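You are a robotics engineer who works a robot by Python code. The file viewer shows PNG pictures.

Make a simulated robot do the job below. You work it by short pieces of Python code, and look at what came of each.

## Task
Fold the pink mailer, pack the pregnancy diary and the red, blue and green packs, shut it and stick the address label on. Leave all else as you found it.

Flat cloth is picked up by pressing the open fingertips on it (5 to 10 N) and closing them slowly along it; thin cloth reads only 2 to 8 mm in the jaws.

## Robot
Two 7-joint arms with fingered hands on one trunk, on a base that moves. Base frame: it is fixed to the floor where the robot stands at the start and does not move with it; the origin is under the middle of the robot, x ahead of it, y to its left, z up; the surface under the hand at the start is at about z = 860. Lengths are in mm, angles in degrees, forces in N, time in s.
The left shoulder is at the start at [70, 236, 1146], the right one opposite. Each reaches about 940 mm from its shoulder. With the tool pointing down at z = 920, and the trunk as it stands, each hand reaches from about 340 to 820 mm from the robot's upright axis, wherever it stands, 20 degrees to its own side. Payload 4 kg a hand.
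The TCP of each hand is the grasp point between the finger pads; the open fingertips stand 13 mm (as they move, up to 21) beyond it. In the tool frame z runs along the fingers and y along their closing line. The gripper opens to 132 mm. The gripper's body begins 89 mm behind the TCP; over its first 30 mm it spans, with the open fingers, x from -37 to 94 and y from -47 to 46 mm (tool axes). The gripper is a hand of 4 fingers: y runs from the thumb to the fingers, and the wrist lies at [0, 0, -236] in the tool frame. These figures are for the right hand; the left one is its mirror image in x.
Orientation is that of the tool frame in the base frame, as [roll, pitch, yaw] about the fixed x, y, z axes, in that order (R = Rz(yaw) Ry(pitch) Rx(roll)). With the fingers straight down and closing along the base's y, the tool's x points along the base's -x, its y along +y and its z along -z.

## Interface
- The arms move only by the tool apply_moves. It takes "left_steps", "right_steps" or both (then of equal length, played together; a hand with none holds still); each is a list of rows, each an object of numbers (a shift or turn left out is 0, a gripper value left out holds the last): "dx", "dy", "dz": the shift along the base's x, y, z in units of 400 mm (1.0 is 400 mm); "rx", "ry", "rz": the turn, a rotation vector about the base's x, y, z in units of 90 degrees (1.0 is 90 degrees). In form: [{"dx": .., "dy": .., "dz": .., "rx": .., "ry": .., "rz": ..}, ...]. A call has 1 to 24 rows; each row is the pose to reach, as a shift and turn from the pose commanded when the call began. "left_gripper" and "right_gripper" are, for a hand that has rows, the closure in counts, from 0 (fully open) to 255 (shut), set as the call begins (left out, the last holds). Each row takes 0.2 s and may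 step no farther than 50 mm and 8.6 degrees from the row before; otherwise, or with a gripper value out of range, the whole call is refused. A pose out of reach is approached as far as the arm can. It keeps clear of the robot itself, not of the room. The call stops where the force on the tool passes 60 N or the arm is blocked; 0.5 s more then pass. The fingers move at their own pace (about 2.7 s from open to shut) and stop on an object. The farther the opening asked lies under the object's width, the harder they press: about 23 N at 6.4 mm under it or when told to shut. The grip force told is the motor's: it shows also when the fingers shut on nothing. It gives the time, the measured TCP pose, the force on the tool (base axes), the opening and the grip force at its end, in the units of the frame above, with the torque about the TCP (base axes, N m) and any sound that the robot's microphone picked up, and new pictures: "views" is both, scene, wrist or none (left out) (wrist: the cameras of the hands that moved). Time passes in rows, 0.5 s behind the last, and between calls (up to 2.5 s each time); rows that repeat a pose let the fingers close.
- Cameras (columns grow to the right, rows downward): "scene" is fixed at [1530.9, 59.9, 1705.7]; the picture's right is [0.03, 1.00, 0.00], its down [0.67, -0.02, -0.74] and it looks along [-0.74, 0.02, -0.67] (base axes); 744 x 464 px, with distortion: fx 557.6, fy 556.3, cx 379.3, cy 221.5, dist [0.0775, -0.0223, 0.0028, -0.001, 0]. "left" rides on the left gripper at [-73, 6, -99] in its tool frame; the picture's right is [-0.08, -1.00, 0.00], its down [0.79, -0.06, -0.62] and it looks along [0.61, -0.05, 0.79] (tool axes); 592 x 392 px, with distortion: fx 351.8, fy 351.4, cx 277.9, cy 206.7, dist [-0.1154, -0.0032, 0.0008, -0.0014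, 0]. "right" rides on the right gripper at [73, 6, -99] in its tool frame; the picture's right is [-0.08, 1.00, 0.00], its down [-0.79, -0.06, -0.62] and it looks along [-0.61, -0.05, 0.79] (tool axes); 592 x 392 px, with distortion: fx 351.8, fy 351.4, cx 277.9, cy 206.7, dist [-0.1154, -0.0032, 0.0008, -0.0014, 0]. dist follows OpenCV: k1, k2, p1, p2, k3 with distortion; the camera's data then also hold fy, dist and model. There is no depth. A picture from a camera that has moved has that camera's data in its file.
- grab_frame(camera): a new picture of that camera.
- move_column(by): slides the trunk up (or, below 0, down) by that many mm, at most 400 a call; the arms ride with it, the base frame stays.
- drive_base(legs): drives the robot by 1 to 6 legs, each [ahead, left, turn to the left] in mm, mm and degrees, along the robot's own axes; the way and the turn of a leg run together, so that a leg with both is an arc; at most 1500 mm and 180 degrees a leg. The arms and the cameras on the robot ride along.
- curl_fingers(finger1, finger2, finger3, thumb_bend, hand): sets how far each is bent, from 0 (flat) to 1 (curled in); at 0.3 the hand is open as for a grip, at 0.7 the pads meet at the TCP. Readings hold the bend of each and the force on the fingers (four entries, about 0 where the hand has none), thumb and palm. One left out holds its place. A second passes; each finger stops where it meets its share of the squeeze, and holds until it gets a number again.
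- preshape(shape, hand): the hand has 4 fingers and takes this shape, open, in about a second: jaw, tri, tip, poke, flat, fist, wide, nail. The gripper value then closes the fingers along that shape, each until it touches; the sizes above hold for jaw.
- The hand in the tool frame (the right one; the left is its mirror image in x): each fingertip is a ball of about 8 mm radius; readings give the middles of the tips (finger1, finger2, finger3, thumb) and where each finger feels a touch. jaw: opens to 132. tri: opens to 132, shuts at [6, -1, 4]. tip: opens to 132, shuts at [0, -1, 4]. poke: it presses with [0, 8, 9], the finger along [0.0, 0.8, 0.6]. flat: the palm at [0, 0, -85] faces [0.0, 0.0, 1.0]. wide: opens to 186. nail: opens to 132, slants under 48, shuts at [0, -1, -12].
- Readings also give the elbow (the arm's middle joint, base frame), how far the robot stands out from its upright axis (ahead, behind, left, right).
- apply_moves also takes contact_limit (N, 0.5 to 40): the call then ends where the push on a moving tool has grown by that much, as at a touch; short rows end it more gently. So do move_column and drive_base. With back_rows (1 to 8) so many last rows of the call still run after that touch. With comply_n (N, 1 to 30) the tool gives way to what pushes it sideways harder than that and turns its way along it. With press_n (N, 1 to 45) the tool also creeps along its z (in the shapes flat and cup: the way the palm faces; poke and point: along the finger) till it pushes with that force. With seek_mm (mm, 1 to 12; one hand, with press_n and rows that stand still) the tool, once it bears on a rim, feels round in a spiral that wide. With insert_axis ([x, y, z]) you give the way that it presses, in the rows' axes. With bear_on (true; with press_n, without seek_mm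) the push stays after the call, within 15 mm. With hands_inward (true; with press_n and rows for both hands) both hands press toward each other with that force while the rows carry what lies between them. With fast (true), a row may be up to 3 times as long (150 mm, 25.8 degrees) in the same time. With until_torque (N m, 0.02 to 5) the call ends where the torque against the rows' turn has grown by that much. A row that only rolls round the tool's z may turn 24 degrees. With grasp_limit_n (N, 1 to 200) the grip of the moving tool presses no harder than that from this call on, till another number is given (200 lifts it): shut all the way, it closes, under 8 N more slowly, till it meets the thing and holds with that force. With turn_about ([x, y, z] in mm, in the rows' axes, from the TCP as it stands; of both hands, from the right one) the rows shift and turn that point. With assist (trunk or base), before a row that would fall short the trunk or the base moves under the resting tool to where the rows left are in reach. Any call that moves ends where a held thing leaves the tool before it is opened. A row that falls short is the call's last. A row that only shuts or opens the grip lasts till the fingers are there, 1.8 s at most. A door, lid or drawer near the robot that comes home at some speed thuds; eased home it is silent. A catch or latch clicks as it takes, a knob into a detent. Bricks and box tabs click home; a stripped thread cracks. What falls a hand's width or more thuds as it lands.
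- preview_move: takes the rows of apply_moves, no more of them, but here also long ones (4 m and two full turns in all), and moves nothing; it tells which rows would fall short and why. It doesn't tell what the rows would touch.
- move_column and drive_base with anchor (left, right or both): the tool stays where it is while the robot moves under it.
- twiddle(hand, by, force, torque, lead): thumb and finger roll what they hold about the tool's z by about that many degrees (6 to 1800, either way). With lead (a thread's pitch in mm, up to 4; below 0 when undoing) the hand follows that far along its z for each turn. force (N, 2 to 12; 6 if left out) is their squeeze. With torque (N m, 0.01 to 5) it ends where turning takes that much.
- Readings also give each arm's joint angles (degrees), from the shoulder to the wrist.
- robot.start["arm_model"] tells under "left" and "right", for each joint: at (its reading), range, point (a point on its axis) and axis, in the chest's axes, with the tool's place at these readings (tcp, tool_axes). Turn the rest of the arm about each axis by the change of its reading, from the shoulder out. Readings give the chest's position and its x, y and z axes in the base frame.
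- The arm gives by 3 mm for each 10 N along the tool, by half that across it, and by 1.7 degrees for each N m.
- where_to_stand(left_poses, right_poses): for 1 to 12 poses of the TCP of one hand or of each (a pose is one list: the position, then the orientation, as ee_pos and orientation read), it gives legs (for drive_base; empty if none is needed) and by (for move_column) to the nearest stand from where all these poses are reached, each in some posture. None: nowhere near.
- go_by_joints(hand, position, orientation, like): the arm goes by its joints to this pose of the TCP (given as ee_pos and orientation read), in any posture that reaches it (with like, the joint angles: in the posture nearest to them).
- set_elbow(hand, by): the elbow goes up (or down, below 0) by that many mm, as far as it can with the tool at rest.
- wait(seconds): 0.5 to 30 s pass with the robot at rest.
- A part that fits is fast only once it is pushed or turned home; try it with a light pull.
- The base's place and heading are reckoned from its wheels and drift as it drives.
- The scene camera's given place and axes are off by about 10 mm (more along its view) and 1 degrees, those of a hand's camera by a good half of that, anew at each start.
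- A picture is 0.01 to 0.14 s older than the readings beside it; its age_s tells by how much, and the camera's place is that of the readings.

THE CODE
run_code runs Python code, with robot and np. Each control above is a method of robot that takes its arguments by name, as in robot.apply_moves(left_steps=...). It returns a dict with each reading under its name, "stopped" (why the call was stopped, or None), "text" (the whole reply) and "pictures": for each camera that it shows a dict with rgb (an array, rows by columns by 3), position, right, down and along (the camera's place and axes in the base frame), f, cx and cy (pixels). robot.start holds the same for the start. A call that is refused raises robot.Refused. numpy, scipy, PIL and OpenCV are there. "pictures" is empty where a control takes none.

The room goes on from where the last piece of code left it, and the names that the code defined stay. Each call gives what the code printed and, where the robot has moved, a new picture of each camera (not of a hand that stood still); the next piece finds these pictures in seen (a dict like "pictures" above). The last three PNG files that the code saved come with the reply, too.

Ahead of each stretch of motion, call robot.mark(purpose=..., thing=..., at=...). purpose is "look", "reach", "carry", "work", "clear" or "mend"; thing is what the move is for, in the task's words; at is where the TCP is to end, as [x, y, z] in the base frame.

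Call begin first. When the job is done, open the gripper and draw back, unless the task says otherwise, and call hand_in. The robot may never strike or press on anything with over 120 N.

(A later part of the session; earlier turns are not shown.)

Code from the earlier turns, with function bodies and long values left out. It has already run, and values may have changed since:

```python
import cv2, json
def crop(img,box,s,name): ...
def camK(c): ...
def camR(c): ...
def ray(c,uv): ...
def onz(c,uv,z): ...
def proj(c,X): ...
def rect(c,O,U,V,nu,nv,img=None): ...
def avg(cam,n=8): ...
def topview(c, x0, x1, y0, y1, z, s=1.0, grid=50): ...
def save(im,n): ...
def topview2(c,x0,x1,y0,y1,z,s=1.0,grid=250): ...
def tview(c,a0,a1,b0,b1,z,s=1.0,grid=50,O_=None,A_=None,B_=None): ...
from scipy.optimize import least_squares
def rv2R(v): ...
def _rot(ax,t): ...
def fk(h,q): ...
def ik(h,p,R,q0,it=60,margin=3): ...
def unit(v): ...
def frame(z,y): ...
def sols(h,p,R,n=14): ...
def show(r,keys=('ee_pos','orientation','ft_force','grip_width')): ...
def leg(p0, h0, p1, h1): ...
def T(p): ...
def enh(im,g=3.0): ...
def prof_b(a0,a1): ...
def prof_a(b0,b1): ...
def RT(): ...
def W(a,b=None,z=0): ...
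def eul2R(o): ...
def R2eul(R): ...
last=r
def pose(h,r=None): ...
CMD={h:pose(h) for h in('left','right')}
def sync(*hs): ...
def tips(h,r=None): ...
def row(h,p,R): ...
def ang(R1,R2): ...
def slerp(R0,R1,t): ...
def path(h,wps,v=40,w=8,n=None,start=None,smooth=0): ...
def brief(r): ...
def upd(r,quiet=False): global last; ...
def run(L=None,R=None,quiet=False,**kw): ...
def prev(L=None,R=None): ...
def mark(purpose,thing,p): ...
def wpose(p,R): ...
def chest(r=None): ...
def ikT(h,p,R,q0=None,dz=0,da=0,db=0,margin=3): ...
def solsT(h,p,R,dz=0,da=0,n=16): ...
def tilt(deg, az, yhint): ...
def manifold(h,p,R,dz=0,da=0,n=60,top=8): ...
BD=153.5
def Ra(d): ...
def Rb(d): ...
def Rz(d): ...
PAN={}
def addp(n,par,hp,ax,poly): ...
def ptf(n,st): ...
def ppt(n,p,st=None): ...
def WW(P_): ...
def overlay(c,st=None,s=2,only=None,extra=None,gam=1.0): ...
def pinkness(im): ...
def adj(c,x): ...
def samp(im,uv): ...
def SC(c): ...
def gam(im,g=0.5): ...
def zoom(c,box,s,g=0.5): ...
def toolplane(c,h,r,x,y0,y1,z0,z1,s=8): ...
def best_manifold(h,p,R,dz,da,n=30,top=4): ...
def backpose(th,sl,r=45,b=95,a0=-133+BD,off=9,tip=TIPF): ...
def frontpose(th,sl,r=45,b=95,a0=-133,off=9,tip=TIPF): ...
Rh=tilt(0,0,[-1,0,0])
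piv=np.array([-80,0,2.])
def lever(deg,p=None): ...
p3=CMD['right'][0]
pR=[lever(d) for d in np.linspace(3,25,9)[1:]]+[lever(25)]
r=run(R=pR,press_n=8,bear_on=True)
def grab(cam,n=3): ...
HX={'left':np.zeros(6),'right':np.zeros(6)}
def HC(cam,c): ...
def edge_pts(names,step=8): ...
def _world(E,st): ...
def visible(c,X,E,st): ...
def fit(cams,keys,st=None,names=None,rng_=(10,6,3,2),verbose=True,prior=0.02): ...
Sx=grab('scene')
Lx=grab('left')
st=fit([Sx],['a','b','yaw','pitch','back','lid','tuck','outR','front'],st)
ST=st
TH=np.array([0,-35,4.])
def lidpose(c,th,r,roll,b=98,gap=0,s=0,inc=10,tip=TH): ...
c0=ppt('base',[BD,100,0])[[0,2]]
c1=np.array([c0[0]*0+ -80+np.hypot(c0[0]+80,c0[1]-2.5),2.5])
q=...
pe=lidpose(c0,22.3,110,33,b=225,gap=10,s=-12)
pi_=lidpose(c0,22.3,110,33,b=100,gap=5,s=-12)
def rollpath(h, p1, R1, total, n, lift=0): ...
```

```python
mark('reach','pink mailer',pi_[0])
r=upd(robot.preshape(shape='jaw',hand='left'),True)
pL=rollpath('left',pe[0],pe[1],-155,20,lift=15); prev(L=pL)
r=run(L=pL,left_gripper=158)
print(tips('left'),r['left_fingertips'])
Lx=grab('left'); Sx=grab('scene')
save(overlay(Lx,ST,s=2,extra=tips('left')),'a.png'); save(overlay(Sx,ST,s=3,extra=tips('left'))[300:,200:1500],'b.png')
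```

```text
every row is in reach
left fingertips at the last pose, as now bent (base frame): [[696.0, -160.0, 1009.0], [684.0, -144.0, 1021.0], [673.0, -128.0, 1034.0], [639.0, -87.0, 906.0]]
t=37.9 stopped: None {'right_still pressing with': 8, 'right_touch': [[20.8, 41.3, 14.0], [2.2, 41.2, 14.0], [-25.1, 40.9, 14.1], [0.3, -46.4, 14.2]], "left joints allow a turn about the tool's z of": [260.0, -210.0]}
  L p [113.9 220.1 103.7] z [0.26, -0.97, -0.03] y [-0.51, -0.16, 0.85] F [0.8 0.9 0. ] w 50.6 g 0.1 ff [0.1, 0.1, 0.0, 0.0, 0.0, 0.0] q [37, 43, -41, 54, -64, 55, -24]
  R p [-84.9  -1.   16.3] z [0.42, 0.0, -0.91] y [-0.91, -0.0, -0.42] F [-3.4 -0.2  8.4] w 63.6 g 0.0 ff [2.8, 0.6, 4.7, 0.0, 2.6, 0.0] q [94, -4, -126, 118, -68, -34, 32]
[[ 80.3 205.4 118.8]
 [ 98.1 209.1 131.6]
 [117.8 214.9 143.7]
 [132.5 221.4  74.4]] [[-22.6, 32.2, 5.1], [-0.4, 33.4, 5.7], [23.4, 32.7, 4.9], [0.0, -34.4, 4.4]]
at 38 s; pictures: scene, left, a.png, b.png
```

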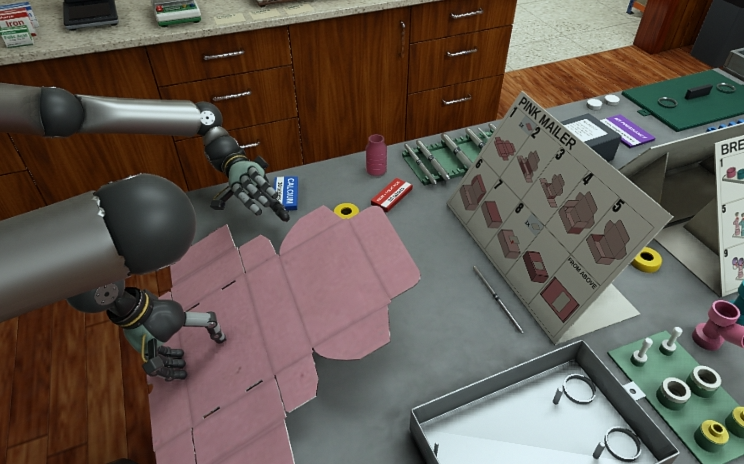

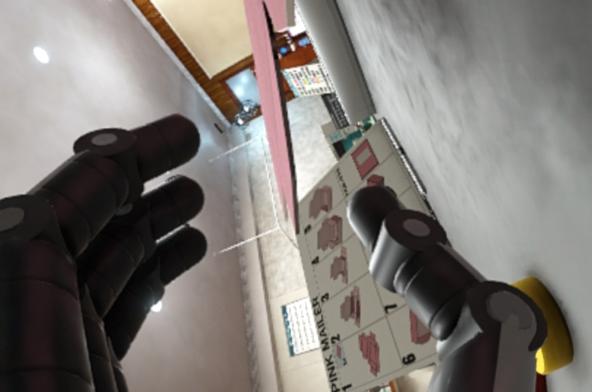

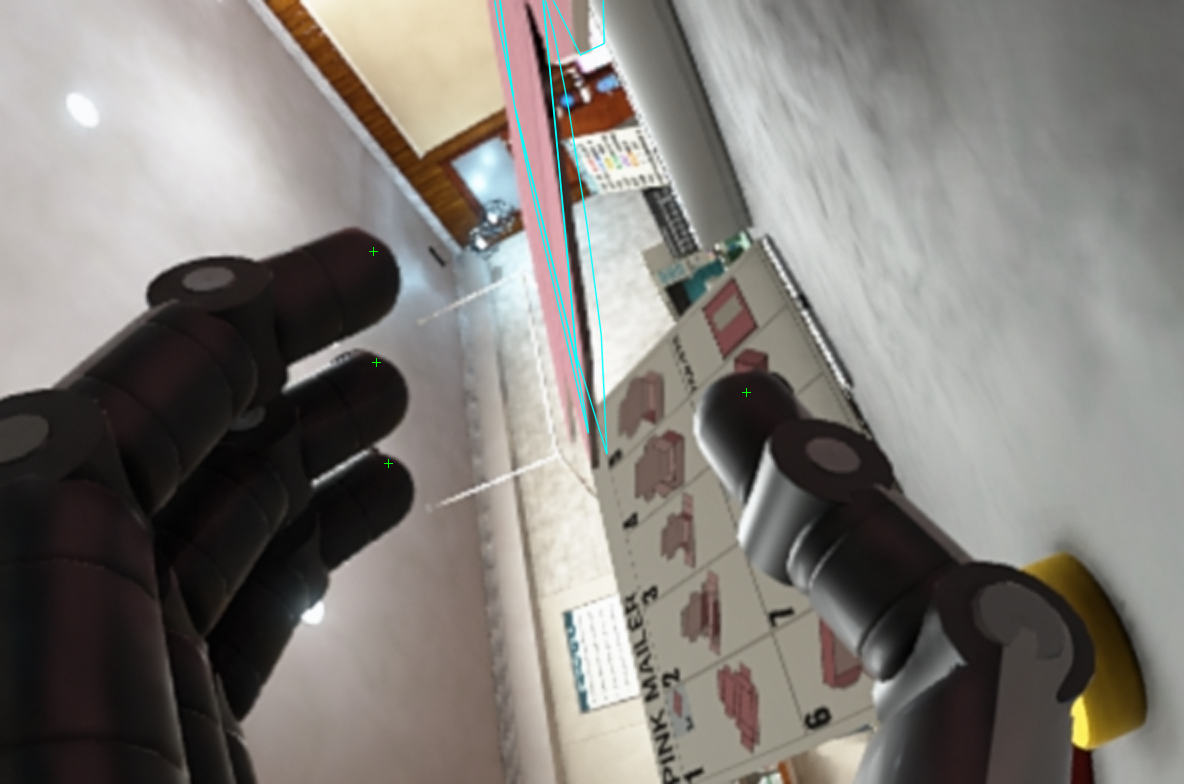

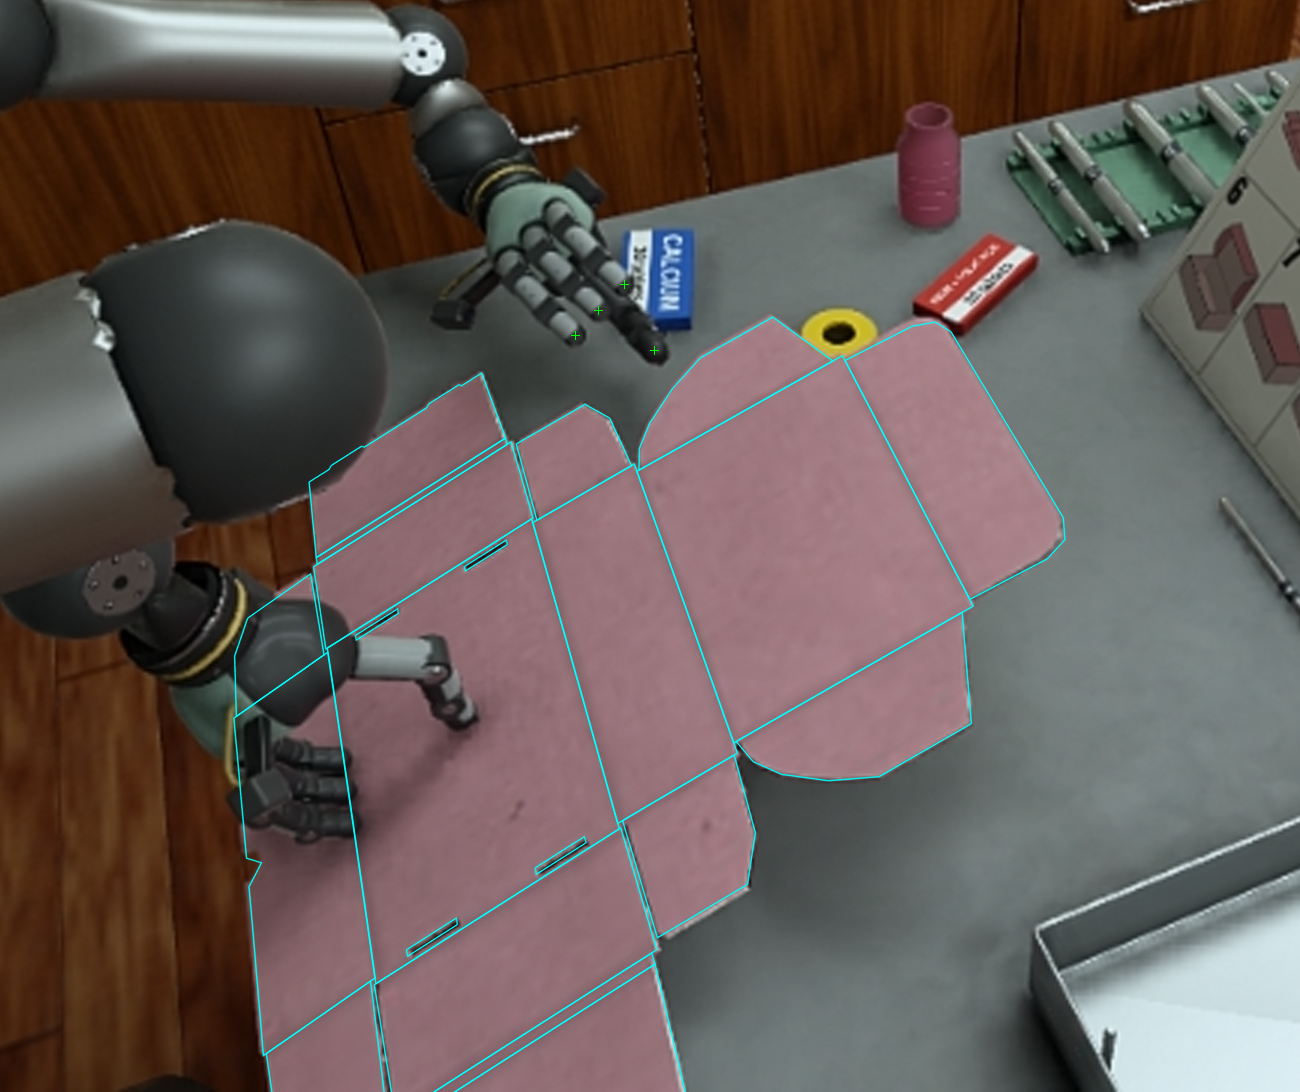

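```python
from scipy.optimize import brentq
def chain(base,tip,Ls,sg):
    d=np.array(tip)-base; D=np.linalg.norm(d)
    def pts(q,a0=0):
        a=a0-sg*np.array([0,q,q*1.86]); return np.vstack([[0,0],np.cumsum(np.c_[np.sin(a),np.cos(a)]*np.array(Ls)[:,None],0)])
    q=0 if D>=sum(Ls) else brentq(lambda q:np.linalg.norm(pts(q)[-1])-D,0,1.9)
    e=pts(q)[-1]; a0=np.arctan2(d[0],d[1])-np.arctan2(e[0],e[1]); P_=pts(q,a0)*min(1e9,D/np.linalg.norm(e))+base; return P_
def jawtips(w): return [[23,w/2+8,5],[0,w/2+8,5],[-23,w/2+8,5],[0,-w/2-10,4]]
def hand_spheres(h,ft=None):
    ft=np.array(last[h+'_fingertips'] if ft is None else ft,float); sx=1 if h=='right' else -1; S_=[]
    for i,t in enumerate(ft):
        th_=i==3; P_=chain(np.array([-30. if th_ else 30.,-90]),t[1:],(56,33,18) if th_ else (54,33.5,19),-1 if th_ else 1)
        rr=(12.5,12,10.5,9.5) if th_ else (11,10.5,9.5,8.6)
        for k in range(3):
            n=(5,3,2)[k]
            for u in np.arange(n)/n: S_.append((('thumb' if th_ else 'f%d'%(i+1))+'.%d'%k,[t[0],*(P_[k]+(P_[k+1]-P_[k])*u)],rr[k]+(rr[k+1]-rr[k])*u))
        S_.append((('thumb' if th_ else 'f%d'%(i+1))+'.tip',t,rr[3]))
    for x in(-16,16):
        for y in(-22,0,22):
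            for z in(-109,-122): S_.append(('body',[x,y,z],24))
    for z in(-150,-175,-200): S_.append(('wrist',[0,0,z],33))
    S_.append(('wrist',[0,0,-236],44))
    S_+=[('cam',[80*sx,6,-104],16),('cam',[62*sx,6,-120],8),('cam',[47*sx,6,-130],8)]
    return [s[0] for s in S_],np.array([s[1] for s in S_],float),np.array([s[2] for s in S_],float)
def polydist(Q,poly):
    a=poly; b=np.roll(poly,-1,0); e=b-a
    t=np.clip(((Q[:,None]-a)*e).sum(2)/(e*e).sum(1),0,1); d=np.linalg.norm(Q[:,None]-a-t[...,None]*e,axis=2).min(1)
    c=((a[:,1]>Q[:,None,1])!=(b[:,1]>Q[:,None,1]))&(Q[:,None,0]<e[:,0]*(Q[:,None,1]-a[:,1])/(e[:,1]+1e-12)+a[:,0])
    return np.where(c.sum(1)%2==1,0,d)
OBST={'table':([-80,-560,-40],[1500,480,1.5]),'blue':([125,320,0],[205,440,22]),'tape':([258,228,0],[318,290,24]),'tray':([198,-620,0],[560,-245,55]),'red':([350,230,0],[480,340,20]),'bottle':([385,360,0],[450,425,105]),'board':([505,-220,0],[700,220,260])}
def clear(h,ps,st=None,ft=None,lim=8,skip=(),other=None,oft=None):
    st=st or ST; nm,C_,r_=hand_spheres(h,ft); X=ps[0]+C_@ps[1].T; out={}
    def add(n,d):
        for i in np.where(d<lim)[0]:
            k=(n,nm[i].split('.')[0] if not nm[i].endswith('tip') else nm[i]); out[k]=min(out.get(k,99),round(float(d[i]),1))
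    for n in PAN:
        if (n[0]=='s' and n[1] in'12') or n in skip: continue
        R_,t=ptf(n,st); Xl=(X-t)@R_; add(n,np.hypot(polydist(Xl[:,:2],PAN[n][3][:,:2]),Xl[:,2])-r_-1)
    for n,(lo,hi) in OBST.items():
        add(n,np.linalg.norm(np.maximum(np.maximum(np.array(lo)-X,X-np.array(hi)),0),axis=1)-r_)
    if other is not None:
        oh='left' if h=='right' else 'right'; _,C2,r2=hand_spheres(oh,oft); X2=other[0]+C2@other[1].T
        add('other',(np.linalg.norm(X[:,None]-X2[None],axis=2)-r2[None]).min(1)-r_-10)
    return ' '.join(f'{a}/{b}:{v}' for (a,b),v in sorted(out.items(),key=lambda t:t[1]))
print('R',clear('right',pose('right')))
for r_,roll in((110,33),(120,27),(120,33)):
    for b in(200,150,100): print(r_,roll,b,clear('left',lidpose(c0,22.3,r_,roll,b=b,gap=5,s=-12),lim=15))
st1=dict(ST,a=c1[0]-BD,z=2.5,pitch=0,lid=0,tuck=0,front=0,outR=0)
pHf=(np.array([-77,-1,16.]),Rh)
tp=lidpose(c0,22.3,120,30,b=100,gap=5,s=-12); t_=tp[0]+tp[1]@TH; r1=np.hypot(t_[0]-c1[0],t_[2]-c1[1]); th1=np.degrees(np.arctan2(t_[2]-c1[1],t_[0]-c1[0])+np.arcsin(10.5/r1)); print(th1,r1)
print(clear('left',tp,dict(st1,back=th1),lim=15))
for th_,r_,roll,s in((70,120,60,0),(90,110,80,8),(105,100,92,14),(120,95,105,20)):
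    print(th_,clear('left',lidpose(c1,th_,r_,roll,s=s),dict(st1,back=th_),lim=15,other=pHf),'|',clear('right',pHf,dict(st1,back=th_),lim=10,skip=('base','front')))
```

```text
R base/f1.tip:-0.4 base/f2.tip:-0.1 base/f3.tip:0.2 front/f1.tip:0.7 front/f2.tip:0.8 base/thumb.tip:0.9 front/f3.tip:1.0 base/f1:6.6 front/f1:6.6 base/thumb:6.7 base/f2:7.1 front/f2:7.1 base/f3:7.4 front/f3:7.4
110 33 200 inL/cam:9.8
110 33 150 dfL/thumb.tip:3.7 inL/cam:8.2 dfL/thumb:8.9
110 33 100 ebL/body:-6.2 lid/thumb.tip:4.1 dfL/thumb.tip:6.5 outL/cam:7.4 ebL/cam:7.7 dfL/thumb:9.0 lid/thumb:9.2 topL/cam:11.5 ebL/thumb:12.1
120 27 200 
120 27 150 dfL/thumb.tip:3.6 dfL/thumb:8.7
120 27 100 ebL/body:3.8 lid/thumb.tip:4.0 dfL/thumb:4.1 dfL/thumb.tip:6.3 lid/thumb:9.0
120 33 200 inL/cam:13.0
120 33 150 dfL/thumb.tip:3.6 dfL/thumb:8.7 inL/cam:11.2
120 33 100 ebL/body:-0.1 lid/thumb.tip:4.0 dfL/thumb:5.3 dfL/thumb.tip:6.3 ebL/cam:7.5 lid/thumb:9.1 outL/cam:9.2 topL/cam:13.9
41.34127589102558 132.5046096657467
dfL/thumb:-7.8 lid/thumb.tip:-1.8 dfL/thumb.tip:1.7 lid/thumb:2.7
70 dfL/thumb:-6.9 lid/thumb.tip:-2.3 lid/thumb:2.4 dfL/thumb.tip:3.7 | table/thumb.tip:2.6 table/thumb:8.4
90 dfL/thumb:-7.5 lid/thumb.tip:-2.5 lid/thumb:2.5 dfL/thumb.tip:4.3 dfL/body:10.4 | table/thumb.tip:2.6 table/thumb:8.4
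105 dfL/thumb:-7.3 lid/thumb.tip:-2.4 lid/thumb:2.7 dfL/body:4.1 dfL/thumb.tip:4.8 | tuck/wrist:-3.6 table/thumb.tip:2.6 table/thumb:8.4
120 dfL/thumb:-7.3 dfL/body:-3.3 lid/thumb.tip:-2.2 lid/thumb:3.1 dfL/thumb.tip:5.2 back/thumb.tip:12.9 | lid/wrist:-33.2 tuck/wrist:-28.6 lid/body:-17.0 back/thumb:1.9 lid/thumb:1.9 table/thumb.tip:2.6 table/thumb:8.4
at 38 s; pictures: none, as the robot has not moved
```

```python
w=36; TH=np.array([0,-w/2-10,4.]); ft=jawtips(w)
for b in(200,150,101): print(b,clear('left',lidpose(c0,22.3,126,29,b=b,gap=5,s=-11,inc=3,tip=TH),ft=ft,lim=10))
tp=lidpose(c0,22.3,126,29,b=101,gap=4,s=-11,inc=3,tip=TH)
print(clear('left',tp,dict(st1,back=40.5),ft=ft,lim=10))
pL=path('left',[lidpose(c0,22.3,126,29,b=185,gap=6,s=-11,inc=3,tip=TH),tp],v=18,w=4); prev(L=pL)
mark('reach','pink mailer',tp[0])
r=run(L=pL,left_gripper=185)
print(tips('left'),r['left_fingertips'])
```

```text
200 
150 dfL/thumb.tip:4.0
101 ebL/cam:-4.2 lid/thumb.tip:4.4 dfL/thumb.tip:5.9 outL/cam:7.3
lid/thumb.tip:-2.3 dfL/thumb.tip:0.2 dfL/thumb:1.8 lid/thumb:3.6
every row is in reach
left fingertips at the last pose, as now bent (base frame): [[783.0, -88.0, 987.0], [772.0, -72.0, 998.0], [761.0, -55.0, 1009.0], [756.0, -43.0, 939.0]]
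t=39.8 stopped: None {'right_still pressing with': 8, 'right_touch': [[21.9, 41.1, 13.9], [-0.5, 41.3, 13.7], [-25.3, 40.6, 14.3], [-1.0, -47.2, 13.5]], "left joints allow a turn about the tool's z of": [260.0, -210.0]}
  L p [131.3 101.2 110.2] z [0.19, -0.98, 0.05] y [-0.48, -0.05, 0.88] F [ 0.2  0.8 -0.4] w 35.2 g 0.0 ff [0.0, 0.1, 0.0, 0.0, 0.0, 0.0] q [39, 31, -40, 54, -61, 50, -20]
  R p [-85.   -0.9  16.2] z [0.42, 0.0, -0.91] y [-0.91, -0.0, -0.42] F [-5.3 -1.   7.1] w 63.4 g 0.1 ff [2.7, 2.3, 4.4, 0.0, 2.4, 0.1] q [94, -4, -126, 118, -68, -34, 32]
[[100.2  90.  122. ]
 [120.3  95.3 133.4]
 [139.3  99.4 143.9]
 [145.2  98.1  86.8]] [[-23.2, 25.8, 5.5], [0.5, 25.9, 4.8], [22.6, 25.8, 4.9], [0.1, -27.0, 4.6]]
at 40 s; pictures: scene, left
```

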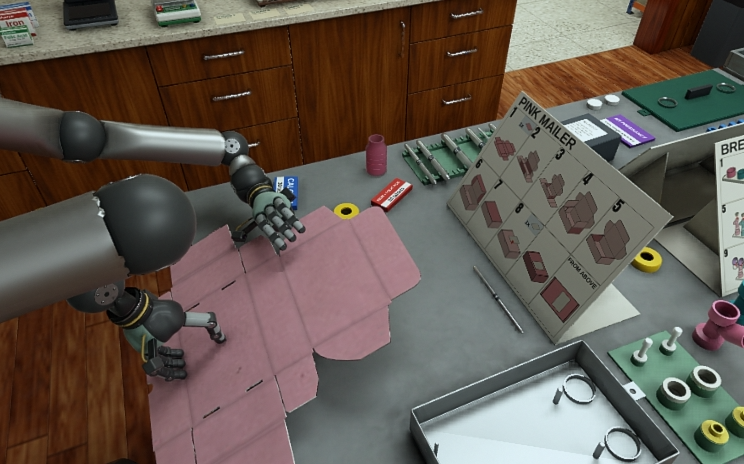

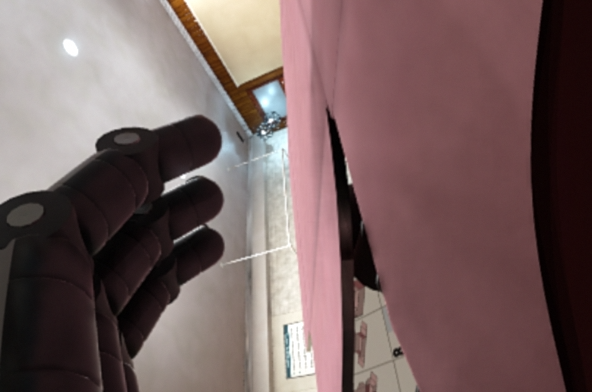

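```python
sync('right'); p25=CMD['right'][0]; pH=piv+Rb(25)@(p25-piv); print(pH)
pR=[lever(d) for d in np.linspace(25,0,11)[1:]]+[lever(0)]*3
mark('work','pink mailer',lever(0)[0])
r=run(R=pR,press_n=20,bear_on=True)
print(tips('right'),r['right_moment'],r.get('left_touch'),r['left_moment'])
Sx=grab('scene'); st=fit([Sx],['a','b','yaw','back','lid','tuck'],dict(st1,back=41),rng_=(12,8,4,2))
save(overlay(Sx,st,s=3,extra=tips('left'))[300:,200:1500],'b.png')
```

```text
[-78.5  -0.9  17. ]
t=42.9 stopped: None {'left_mean force': [-0.08, 0.57, -2.6], 'left_touch': [None, None, None, [-2.0, -19.0, 2.9]], 'right_mean force': [3.8, -5.69, 20.18], 'right_still pressing with': 20, 'right_touch': [[21.9, 40.2, 14.5], [-1.9, 36.5, 14.2], [-27.7, 41.2, 14.6], [-1.8, -45.4, 13.9]], "right joints allow a turn about the tool's z of": [170.0, -190.0]}
  L p [129.9 101.5 109. ] z [0.19, -0.98, 0.05] y [-0.48, -0.05, 0.88] F [ 0.1  0.3 -2.3] w 35.4 g 0.1 ff [0.0, 0.0, 0.0, 0.1, 2.1, 0.1] q [39, 31, -40, 54, -61, 50, -20]
  R p [-75.2  -0.3  17.3] z [0.02, -0.0, -1.0] y [-1.0, 0.0, -0.02] F [-6.2 -1.8 20.8] w 61.0 g 0.0 ff [5.8, 0.6, 2.0, 0.0, 14.1, 0.0] q [94, 6, -120, 105, -60, -4, 7]
[[-113.6  -23.4   11.9]
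 [-110.8   -0.3   12.1]
 [-116.    22.2   10.4]
 [ -34.8   -0.1   14. ]] [0.32, 0.0, -0.04] [None, None, None, [-2.0, -19.0, 2.9]] [-0.01, 0.01, -0.04]
{'a': -118.7, 'b': 2.4, 'yaw': -1.1, 'back': 41.4, 'lid': 3.6, 'tuck': 5.1} n 703 med 0.23
at 43 s; pictures: scene, right, b.png
```

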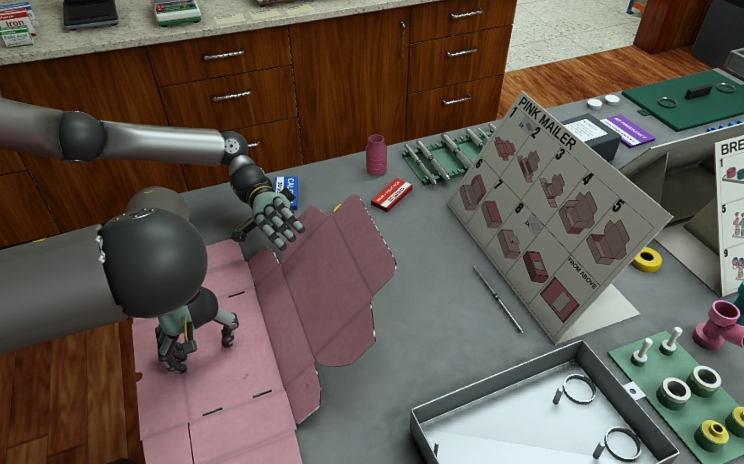

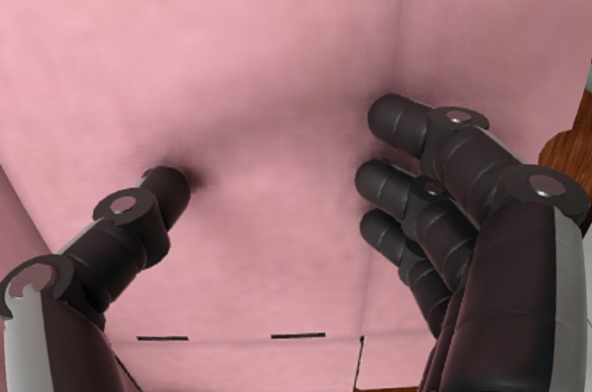

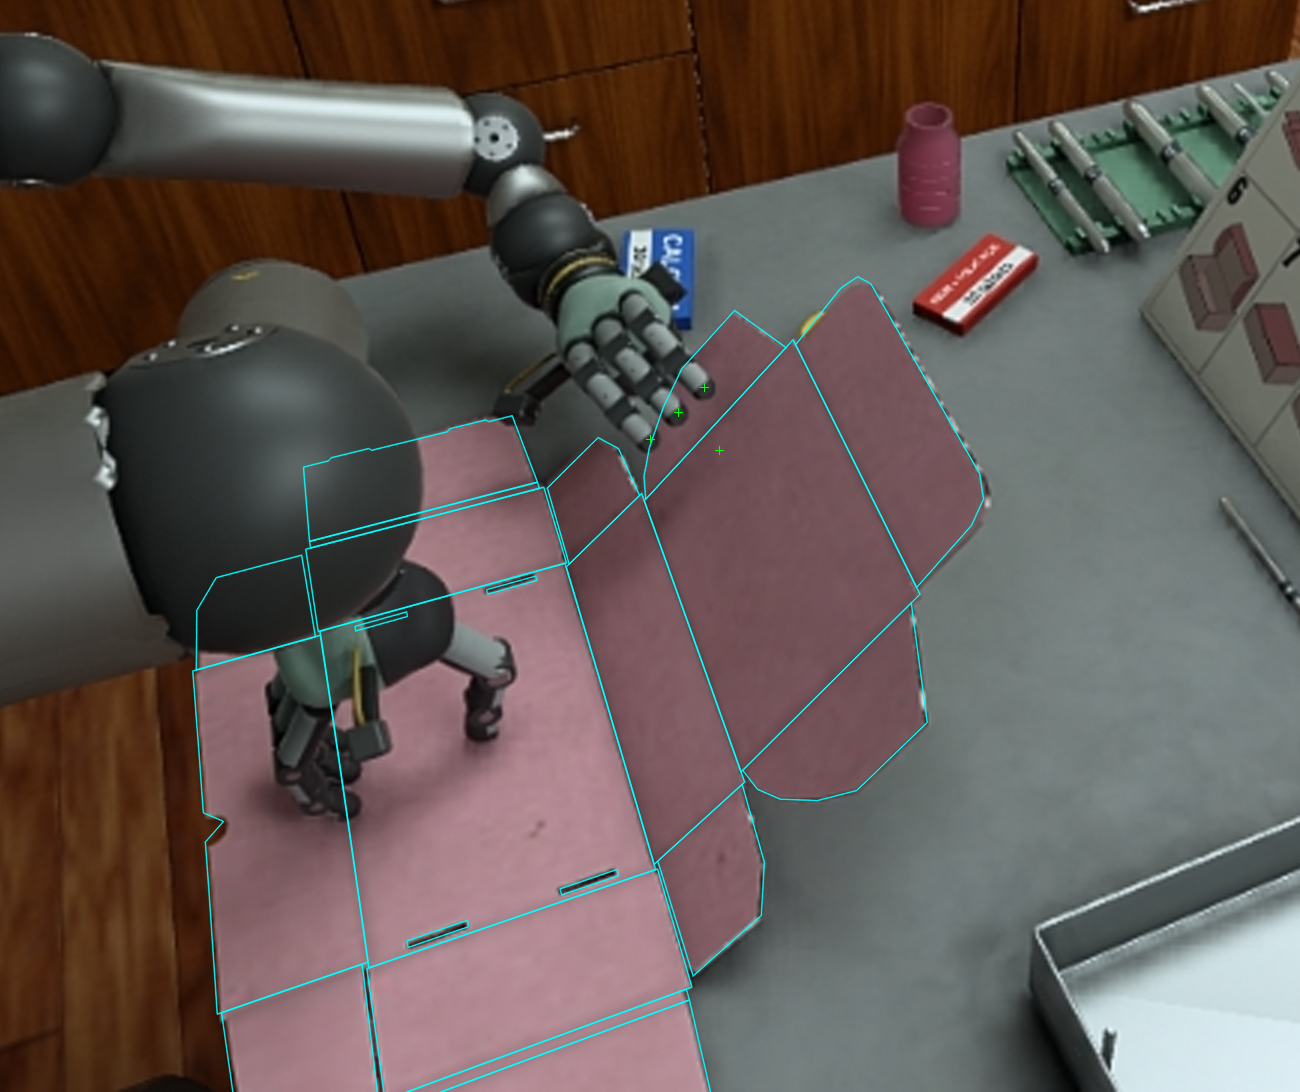

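```python
ST=dict(st); c1=ppt('base',[BD,100,0])[[0,2]]; print(c1)
pHf=pose('right'); TH=np.array(last['left_fingertips'][3])
def arc(th): 
    u=(th-42)/60; return lidpose(c1,th,139-34*u,29+63*u,b=99,s=-11+21*u,inc=3,tip=TH,gap=-1)
for t_ in(50,70,90,103): print(t_,clear('left',arc(t_),dict(ST,back=t_-1),lim=6,other=pHf),'|',clear('right',pHf,dict(ST,back=t_-1),lim=6,skip=('base','front')))
print(arc(42.5)[0],CMD['left'][0])
pL=[arc(t_) for t_ in np.linspace(42.5,103,13)[1:]]; pv=prev(L=pL)
assert 'every row' in pv['text']
mark('work','pink mailer',pL[-1][0])
r=run(L=pL+[pL[-1]]*2)
print(tips('left'),r['left_moment'])
Sx=grab('scene'); st=fit([Sx],['a','b','yaw','back','lid','tuck'],dict(ST,back=101,lid=0),rng_=(12,8,4,2))
save(overlay(Sx,st,s=3,extra=tips('left'))[300:,200:1500],'b.png')
```

```text
[36.6  2.5]
50 lid/thumb.tip:0.5 dfL/thumb.tip:3.6 dfL/thumb:3.9 | table/thumb.tip:3.0
70 lid/thumb.tip:-0.0 dfL/thumb.tip:3.7 dfL/thumb:5.9 | table/thumb.tip:3.0
90 lid/thumb.tip:-0.6 dfL/thumb.tip:3.9 lid/thumb:6.0 | table/thumb.tip:3.0
103 lid/thumb.tip:-0.9 dfL/thumb.tip:3.9 lid/thumb:5.8 | tuck/wrist:-2.5 table/thumb.tip:3.0
[132.2 100.2 112.6] [130.  103.5 109.5]
every row is in reach
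left fingertips at the last pose, as now bent (base frame): [[823.0, -206.0, 940.0], [827.0, -206.0, 963.0], [832.0, -206.0, 985.0], [804.0, -158.0, 966.0]]
t=46.2 stopped: None {'left_mean force': [-0.54, 1.84, 1.54], 'left_touch': [None, None, None, [-1.5, -19.3, 4.6]], 'right_mean force': [1.84, -1.7, 19.25], 'right_still pressing with': 20, 'right_touch': [[22.3, 41.0, 13.4], [-1.2, 38.5, 14.3], [-18.9, 43.1, 14.5], [-0.8, -48.4, 14.2]], "left joints allow a turn about the tool's z of": [120.0, -250.0]}
  L p [ -3.1  98.  106.2] z [0.06, -0.98, -0.18] y [-1.0, -0.05, -0.06] F [ 1.7 -1.1  2.3] w 35.8 g 0.0 ff [0.1, 0.0, 0.0, 0.0, 1.9, 0.0] q [25, 51, -43, 94, -46, 38, -66]
  R p [-74.8   0.4  16.8] z [0.0, -0.0, -1.0] y [-1.0, 0.0, -0.0] F [-2.1 -1.9 19.5] w 65.3 g 0.0 ff [6.9, 1.9, 3.5, 0.0, 7.2, 0.0] q [94, 6, -120, 104, -60, -3, 6]
[[-27.2  95.4  80.8]
 [-28.7  91.8 104.2]
 [-29.7  87.8 125.9]
 [ 23.5  94.6 107.4]] [-0.03, 0.03, -0.01]
{'a': -117.5, 'b': 1.6, 'yaw': -1.1, 'back': 93.0, 'lid': 18.4, 'tuck': 142.1} n 502 med 0.27
at 46 s; pictures: scene, right, left, b.png
```

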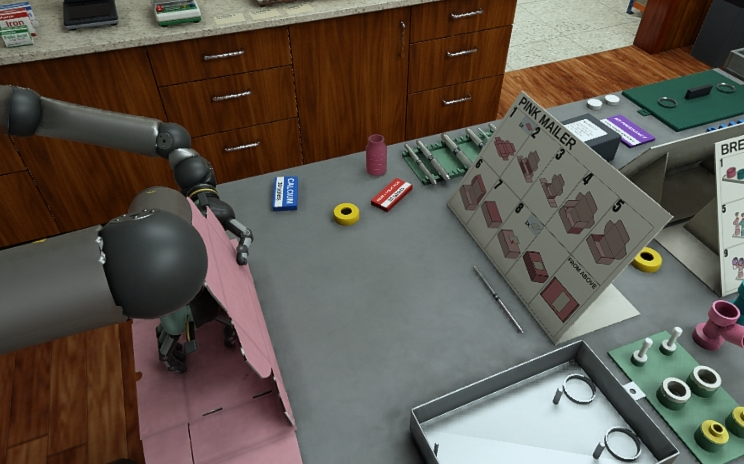

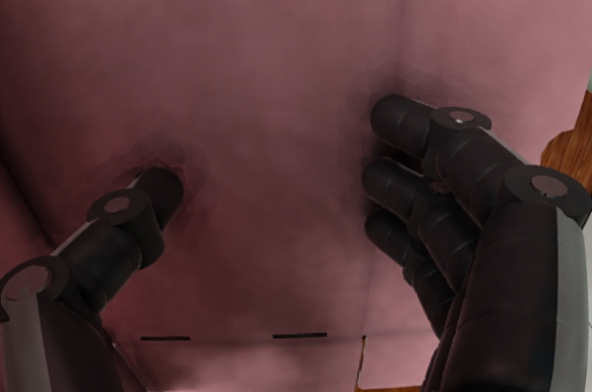

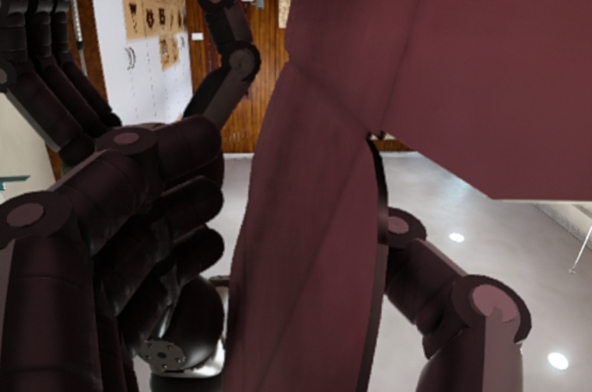

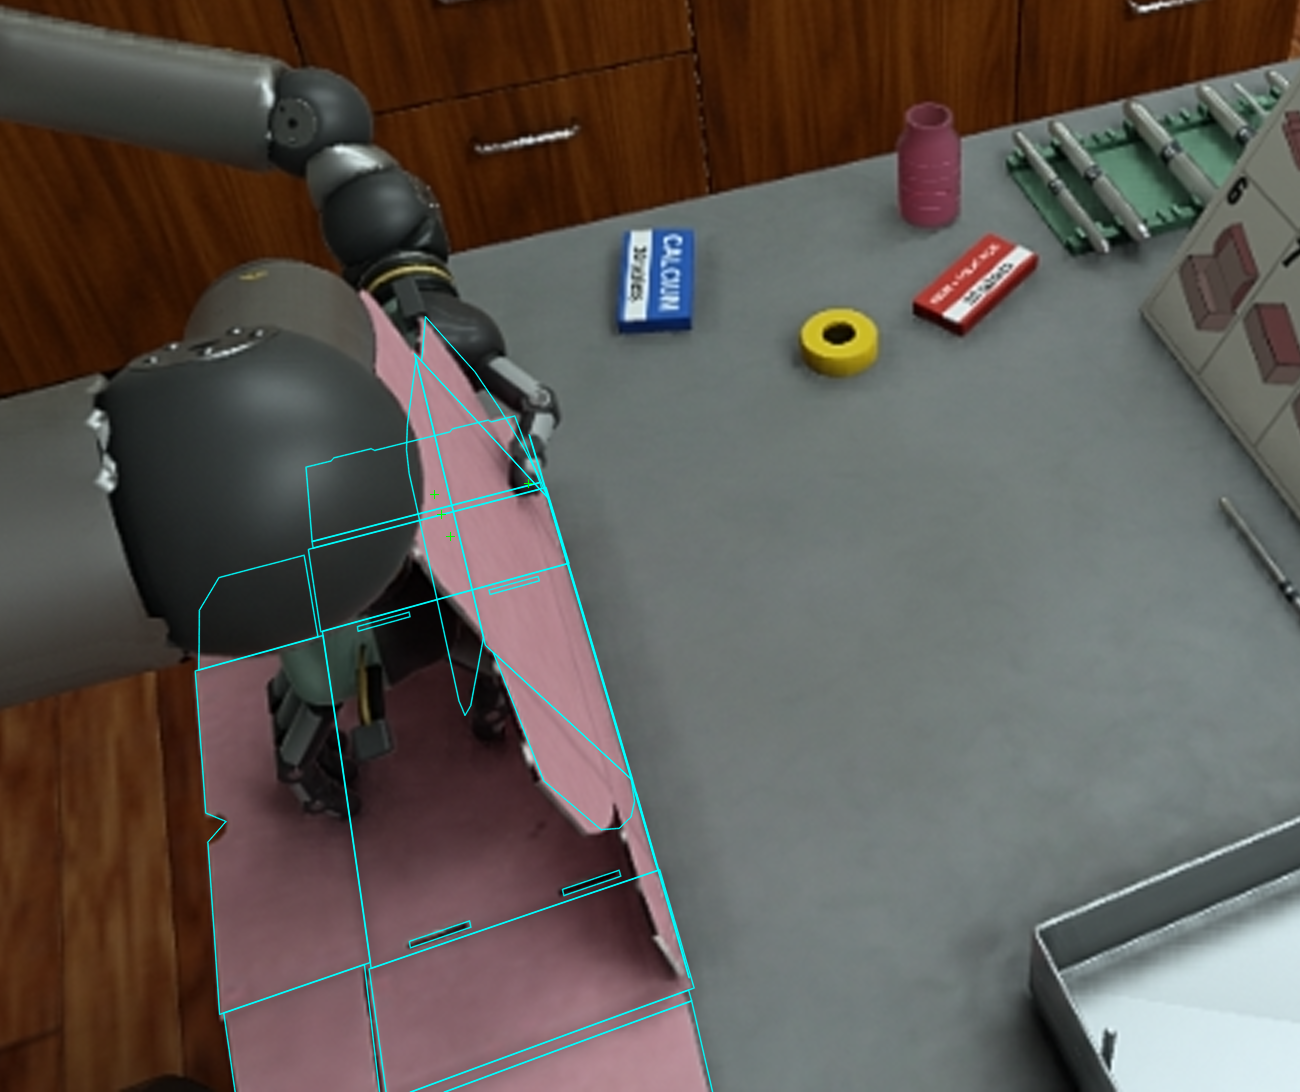

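```python
def view(c,st,box,s=5,only=None,extra=None,g=0.8,name=None):
    im=overlay(c,st,s=s,only=only,extra=extra,gam=g)[box[1]*s:box[3]*s,box[0]*s:box[2]*s]
    raw=gam(cv2.resize(c['rgb'],None,fx=s,fy=s,interpolation=cv2.INTER_CUBIC),g)[box[1]*s:box[3]*s,box[0]*s:box[2]*s]
    out=np.hstack([raw,im])
    if name: save(out,name)
    return out
st=fit([Sx],['back','lid'],dict(ST,a=-117.5,b=1.6,back=101,lid=2,tuck=0),names=['ebR','dfR','dfL','tuck'],rng_=(4,3,2),prior=0.3)
view(Sx,st,(170,180,320,440),5,only=['back','lid','tuck','ebR','dfR','dfL'],name='a.png')
Lx=grab('left'); save(overlay(Lx,st,s=2,extra=tips('left'),gam=0.6),'b.png')
```

```text
{'back': 102.7, 'lid': 2.1} n 126 med 0.6
at 46 s; pictures: a.png, b.png
```

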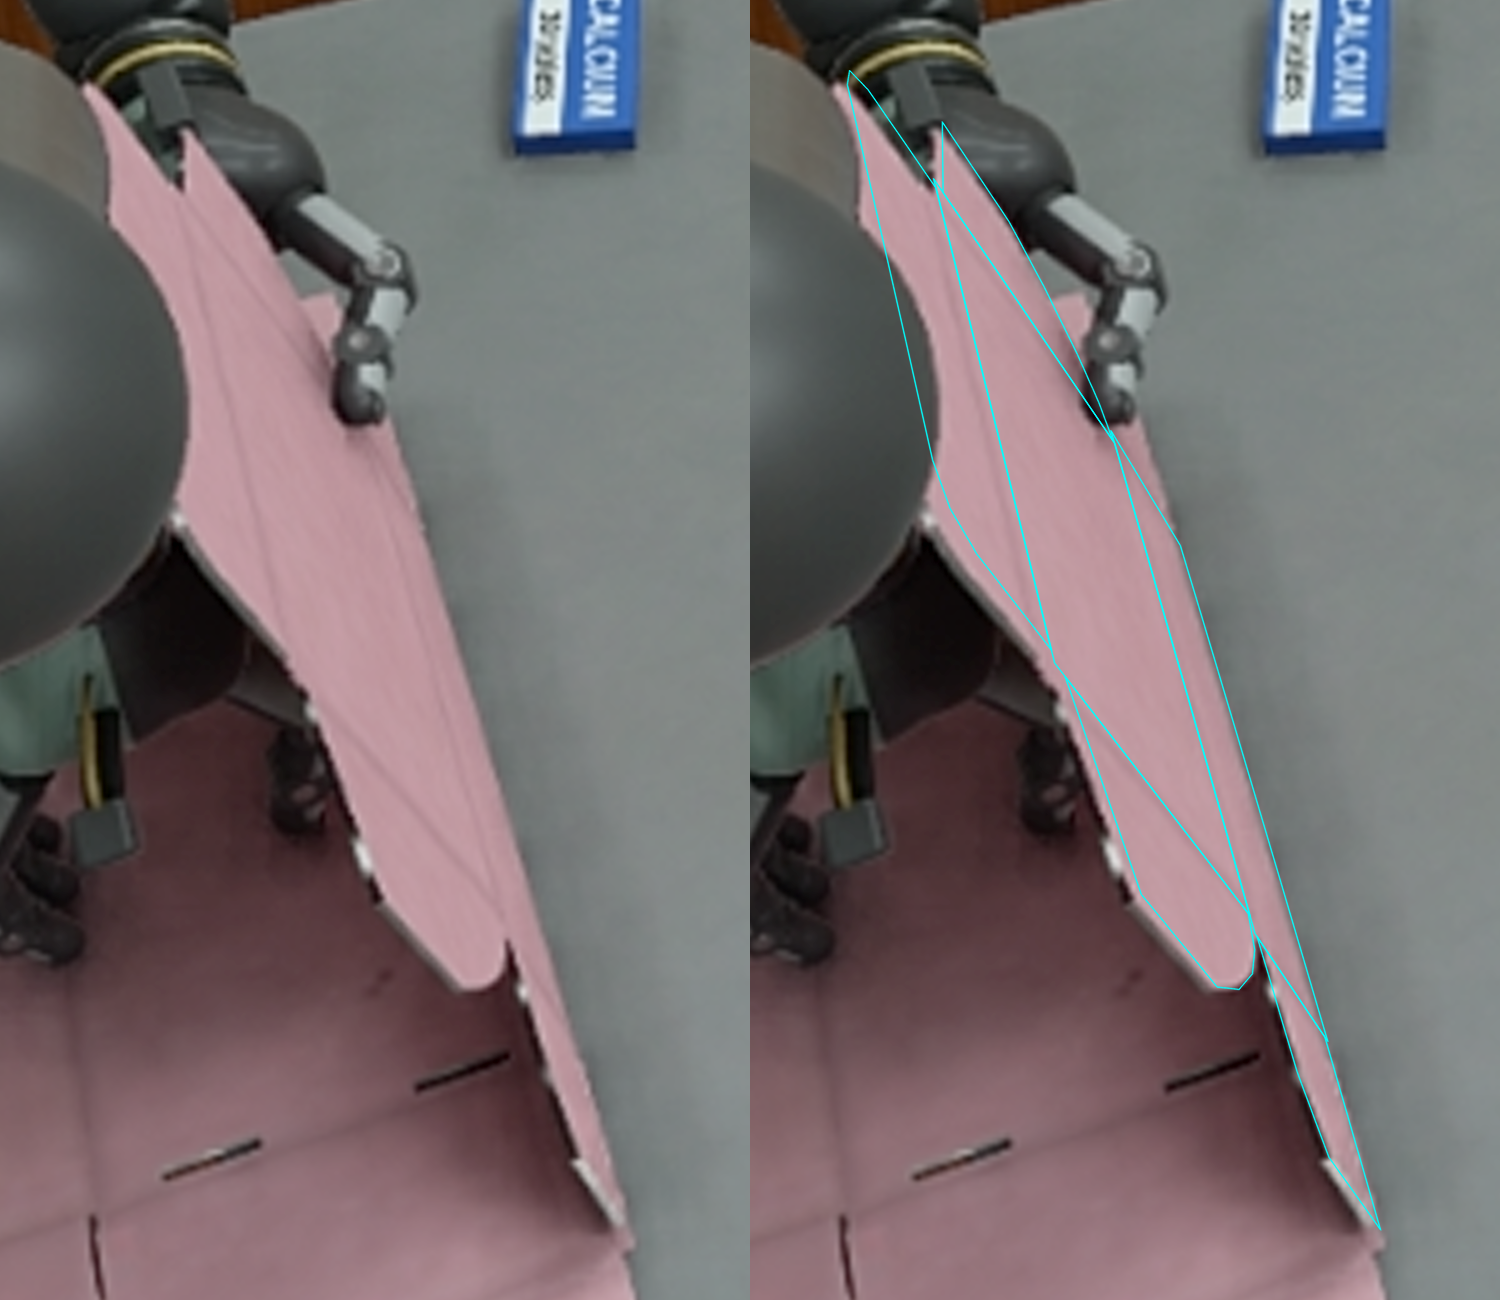

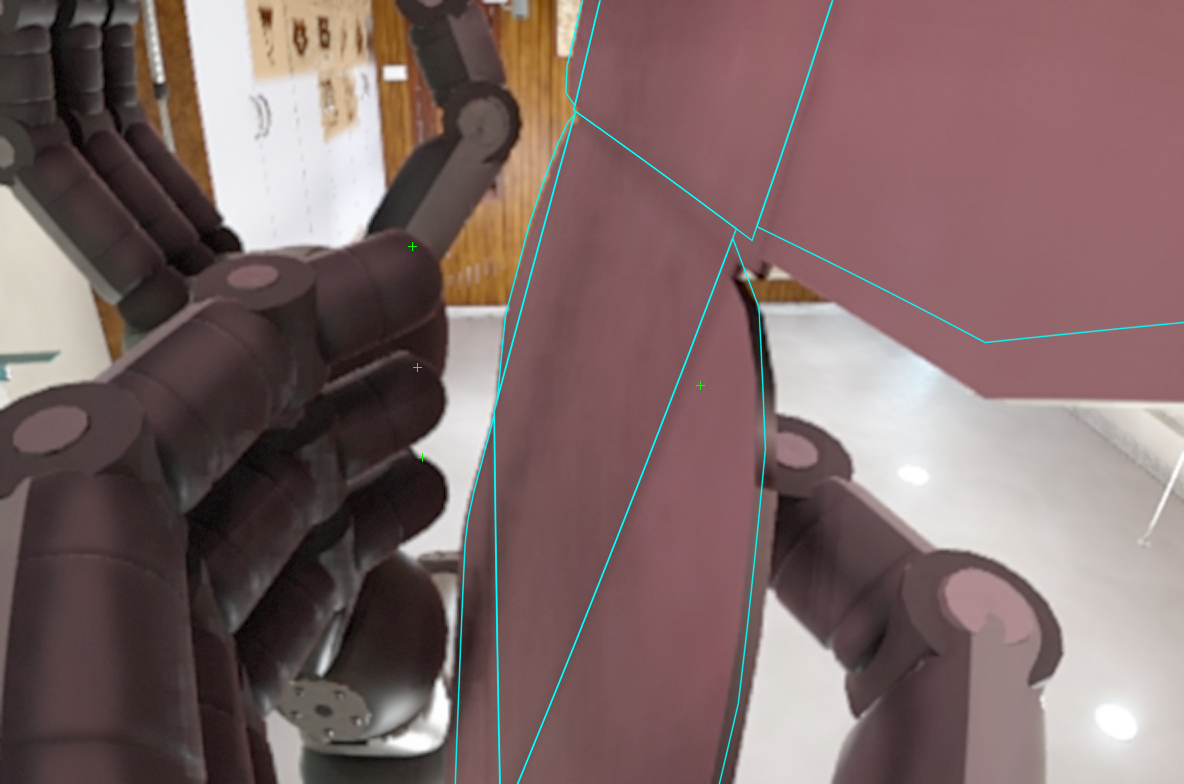

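```python
ST=dict(st,lid=3,tuck=5)
def arc2(th): return lidpose(c1,th,105,92-(103-th)*0.8,b=99,s=10,inc=3,tip=TH,gap=-1)
print(clear('left',arc2(86),dict(ST,back=93),lim=8))
mark('clear','pink mailer',arc2(86)[0])
r=run(L=[arc2(t_) for t_ in(99,93,88,86)])
print(r.get('left_touch'),tips('left'))
Sx=grab('scene'); st=fit([Sx],['back','lid'],dict(ST,back=90,lid=1),names=['ebR','dfR','dfL','tuck'],rng_=(6,4,3,2),prior=0.1)
view(Sx,st,(200,160,350,440),5,only=['back','lid','tuck','ebR','dfR','dfL'],name='a.png')
Lx=grab('left'); save(overlay(Lx,st,s=2,extra=tips('left'),gam=0.6),'b.png')
```

```text
dfL/body:6.5
t=47.5 stopped: None {'left_touch': [None, None, None, [-1.4, -18.7, 2.9]], 'right_still pressing with': 20, 'right_touch': [[21.5, 40.4, 15.1], [-0.3, 40.7, 13.7], [-27.9, 41.7, 14.8], [-1.4, -46.2, 12.0]], "left joints allow a turn about the tool's z of": [170.0, -240.0]}
  L p [ 28.5  98.4 113.7] z [0.01, -0.98, -0.18] y [-0.98, -0.05, 0.19] F [ 0.9  0.8 -0.8] w 36.4 g 0.0 ff [0.0, 0.0, 0.0, 0.0, 1.4, 0.0] q [33, 46, -45, 84, -54, 41, -56]
  R p [-74.4  -0.3  16.3] z [0.01, -0.0, -1.0] y [-1.0, 0.0, -0.01] F [-3.6 -2.1 18.4] w 64.4 g 0.1 ff [4.3, 6.4, 0.8, 0.1, 9.1, 0.0] q [94, 6, -120, 104, -60, -3, 7]
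[None, None, None, [-1.4, -18.7, 2.9]] [[ -1.3  95.7  95.3]
 [  3.3  92.4 118.3]
 [  7.7  88.5 139.6]
 [ 55.5  95.5 108.3]]
{'back': 80.5, 'lid': 14.7} n 52 med 0.73
at 48 s; pictures: scene, left, a.png, b.png
```

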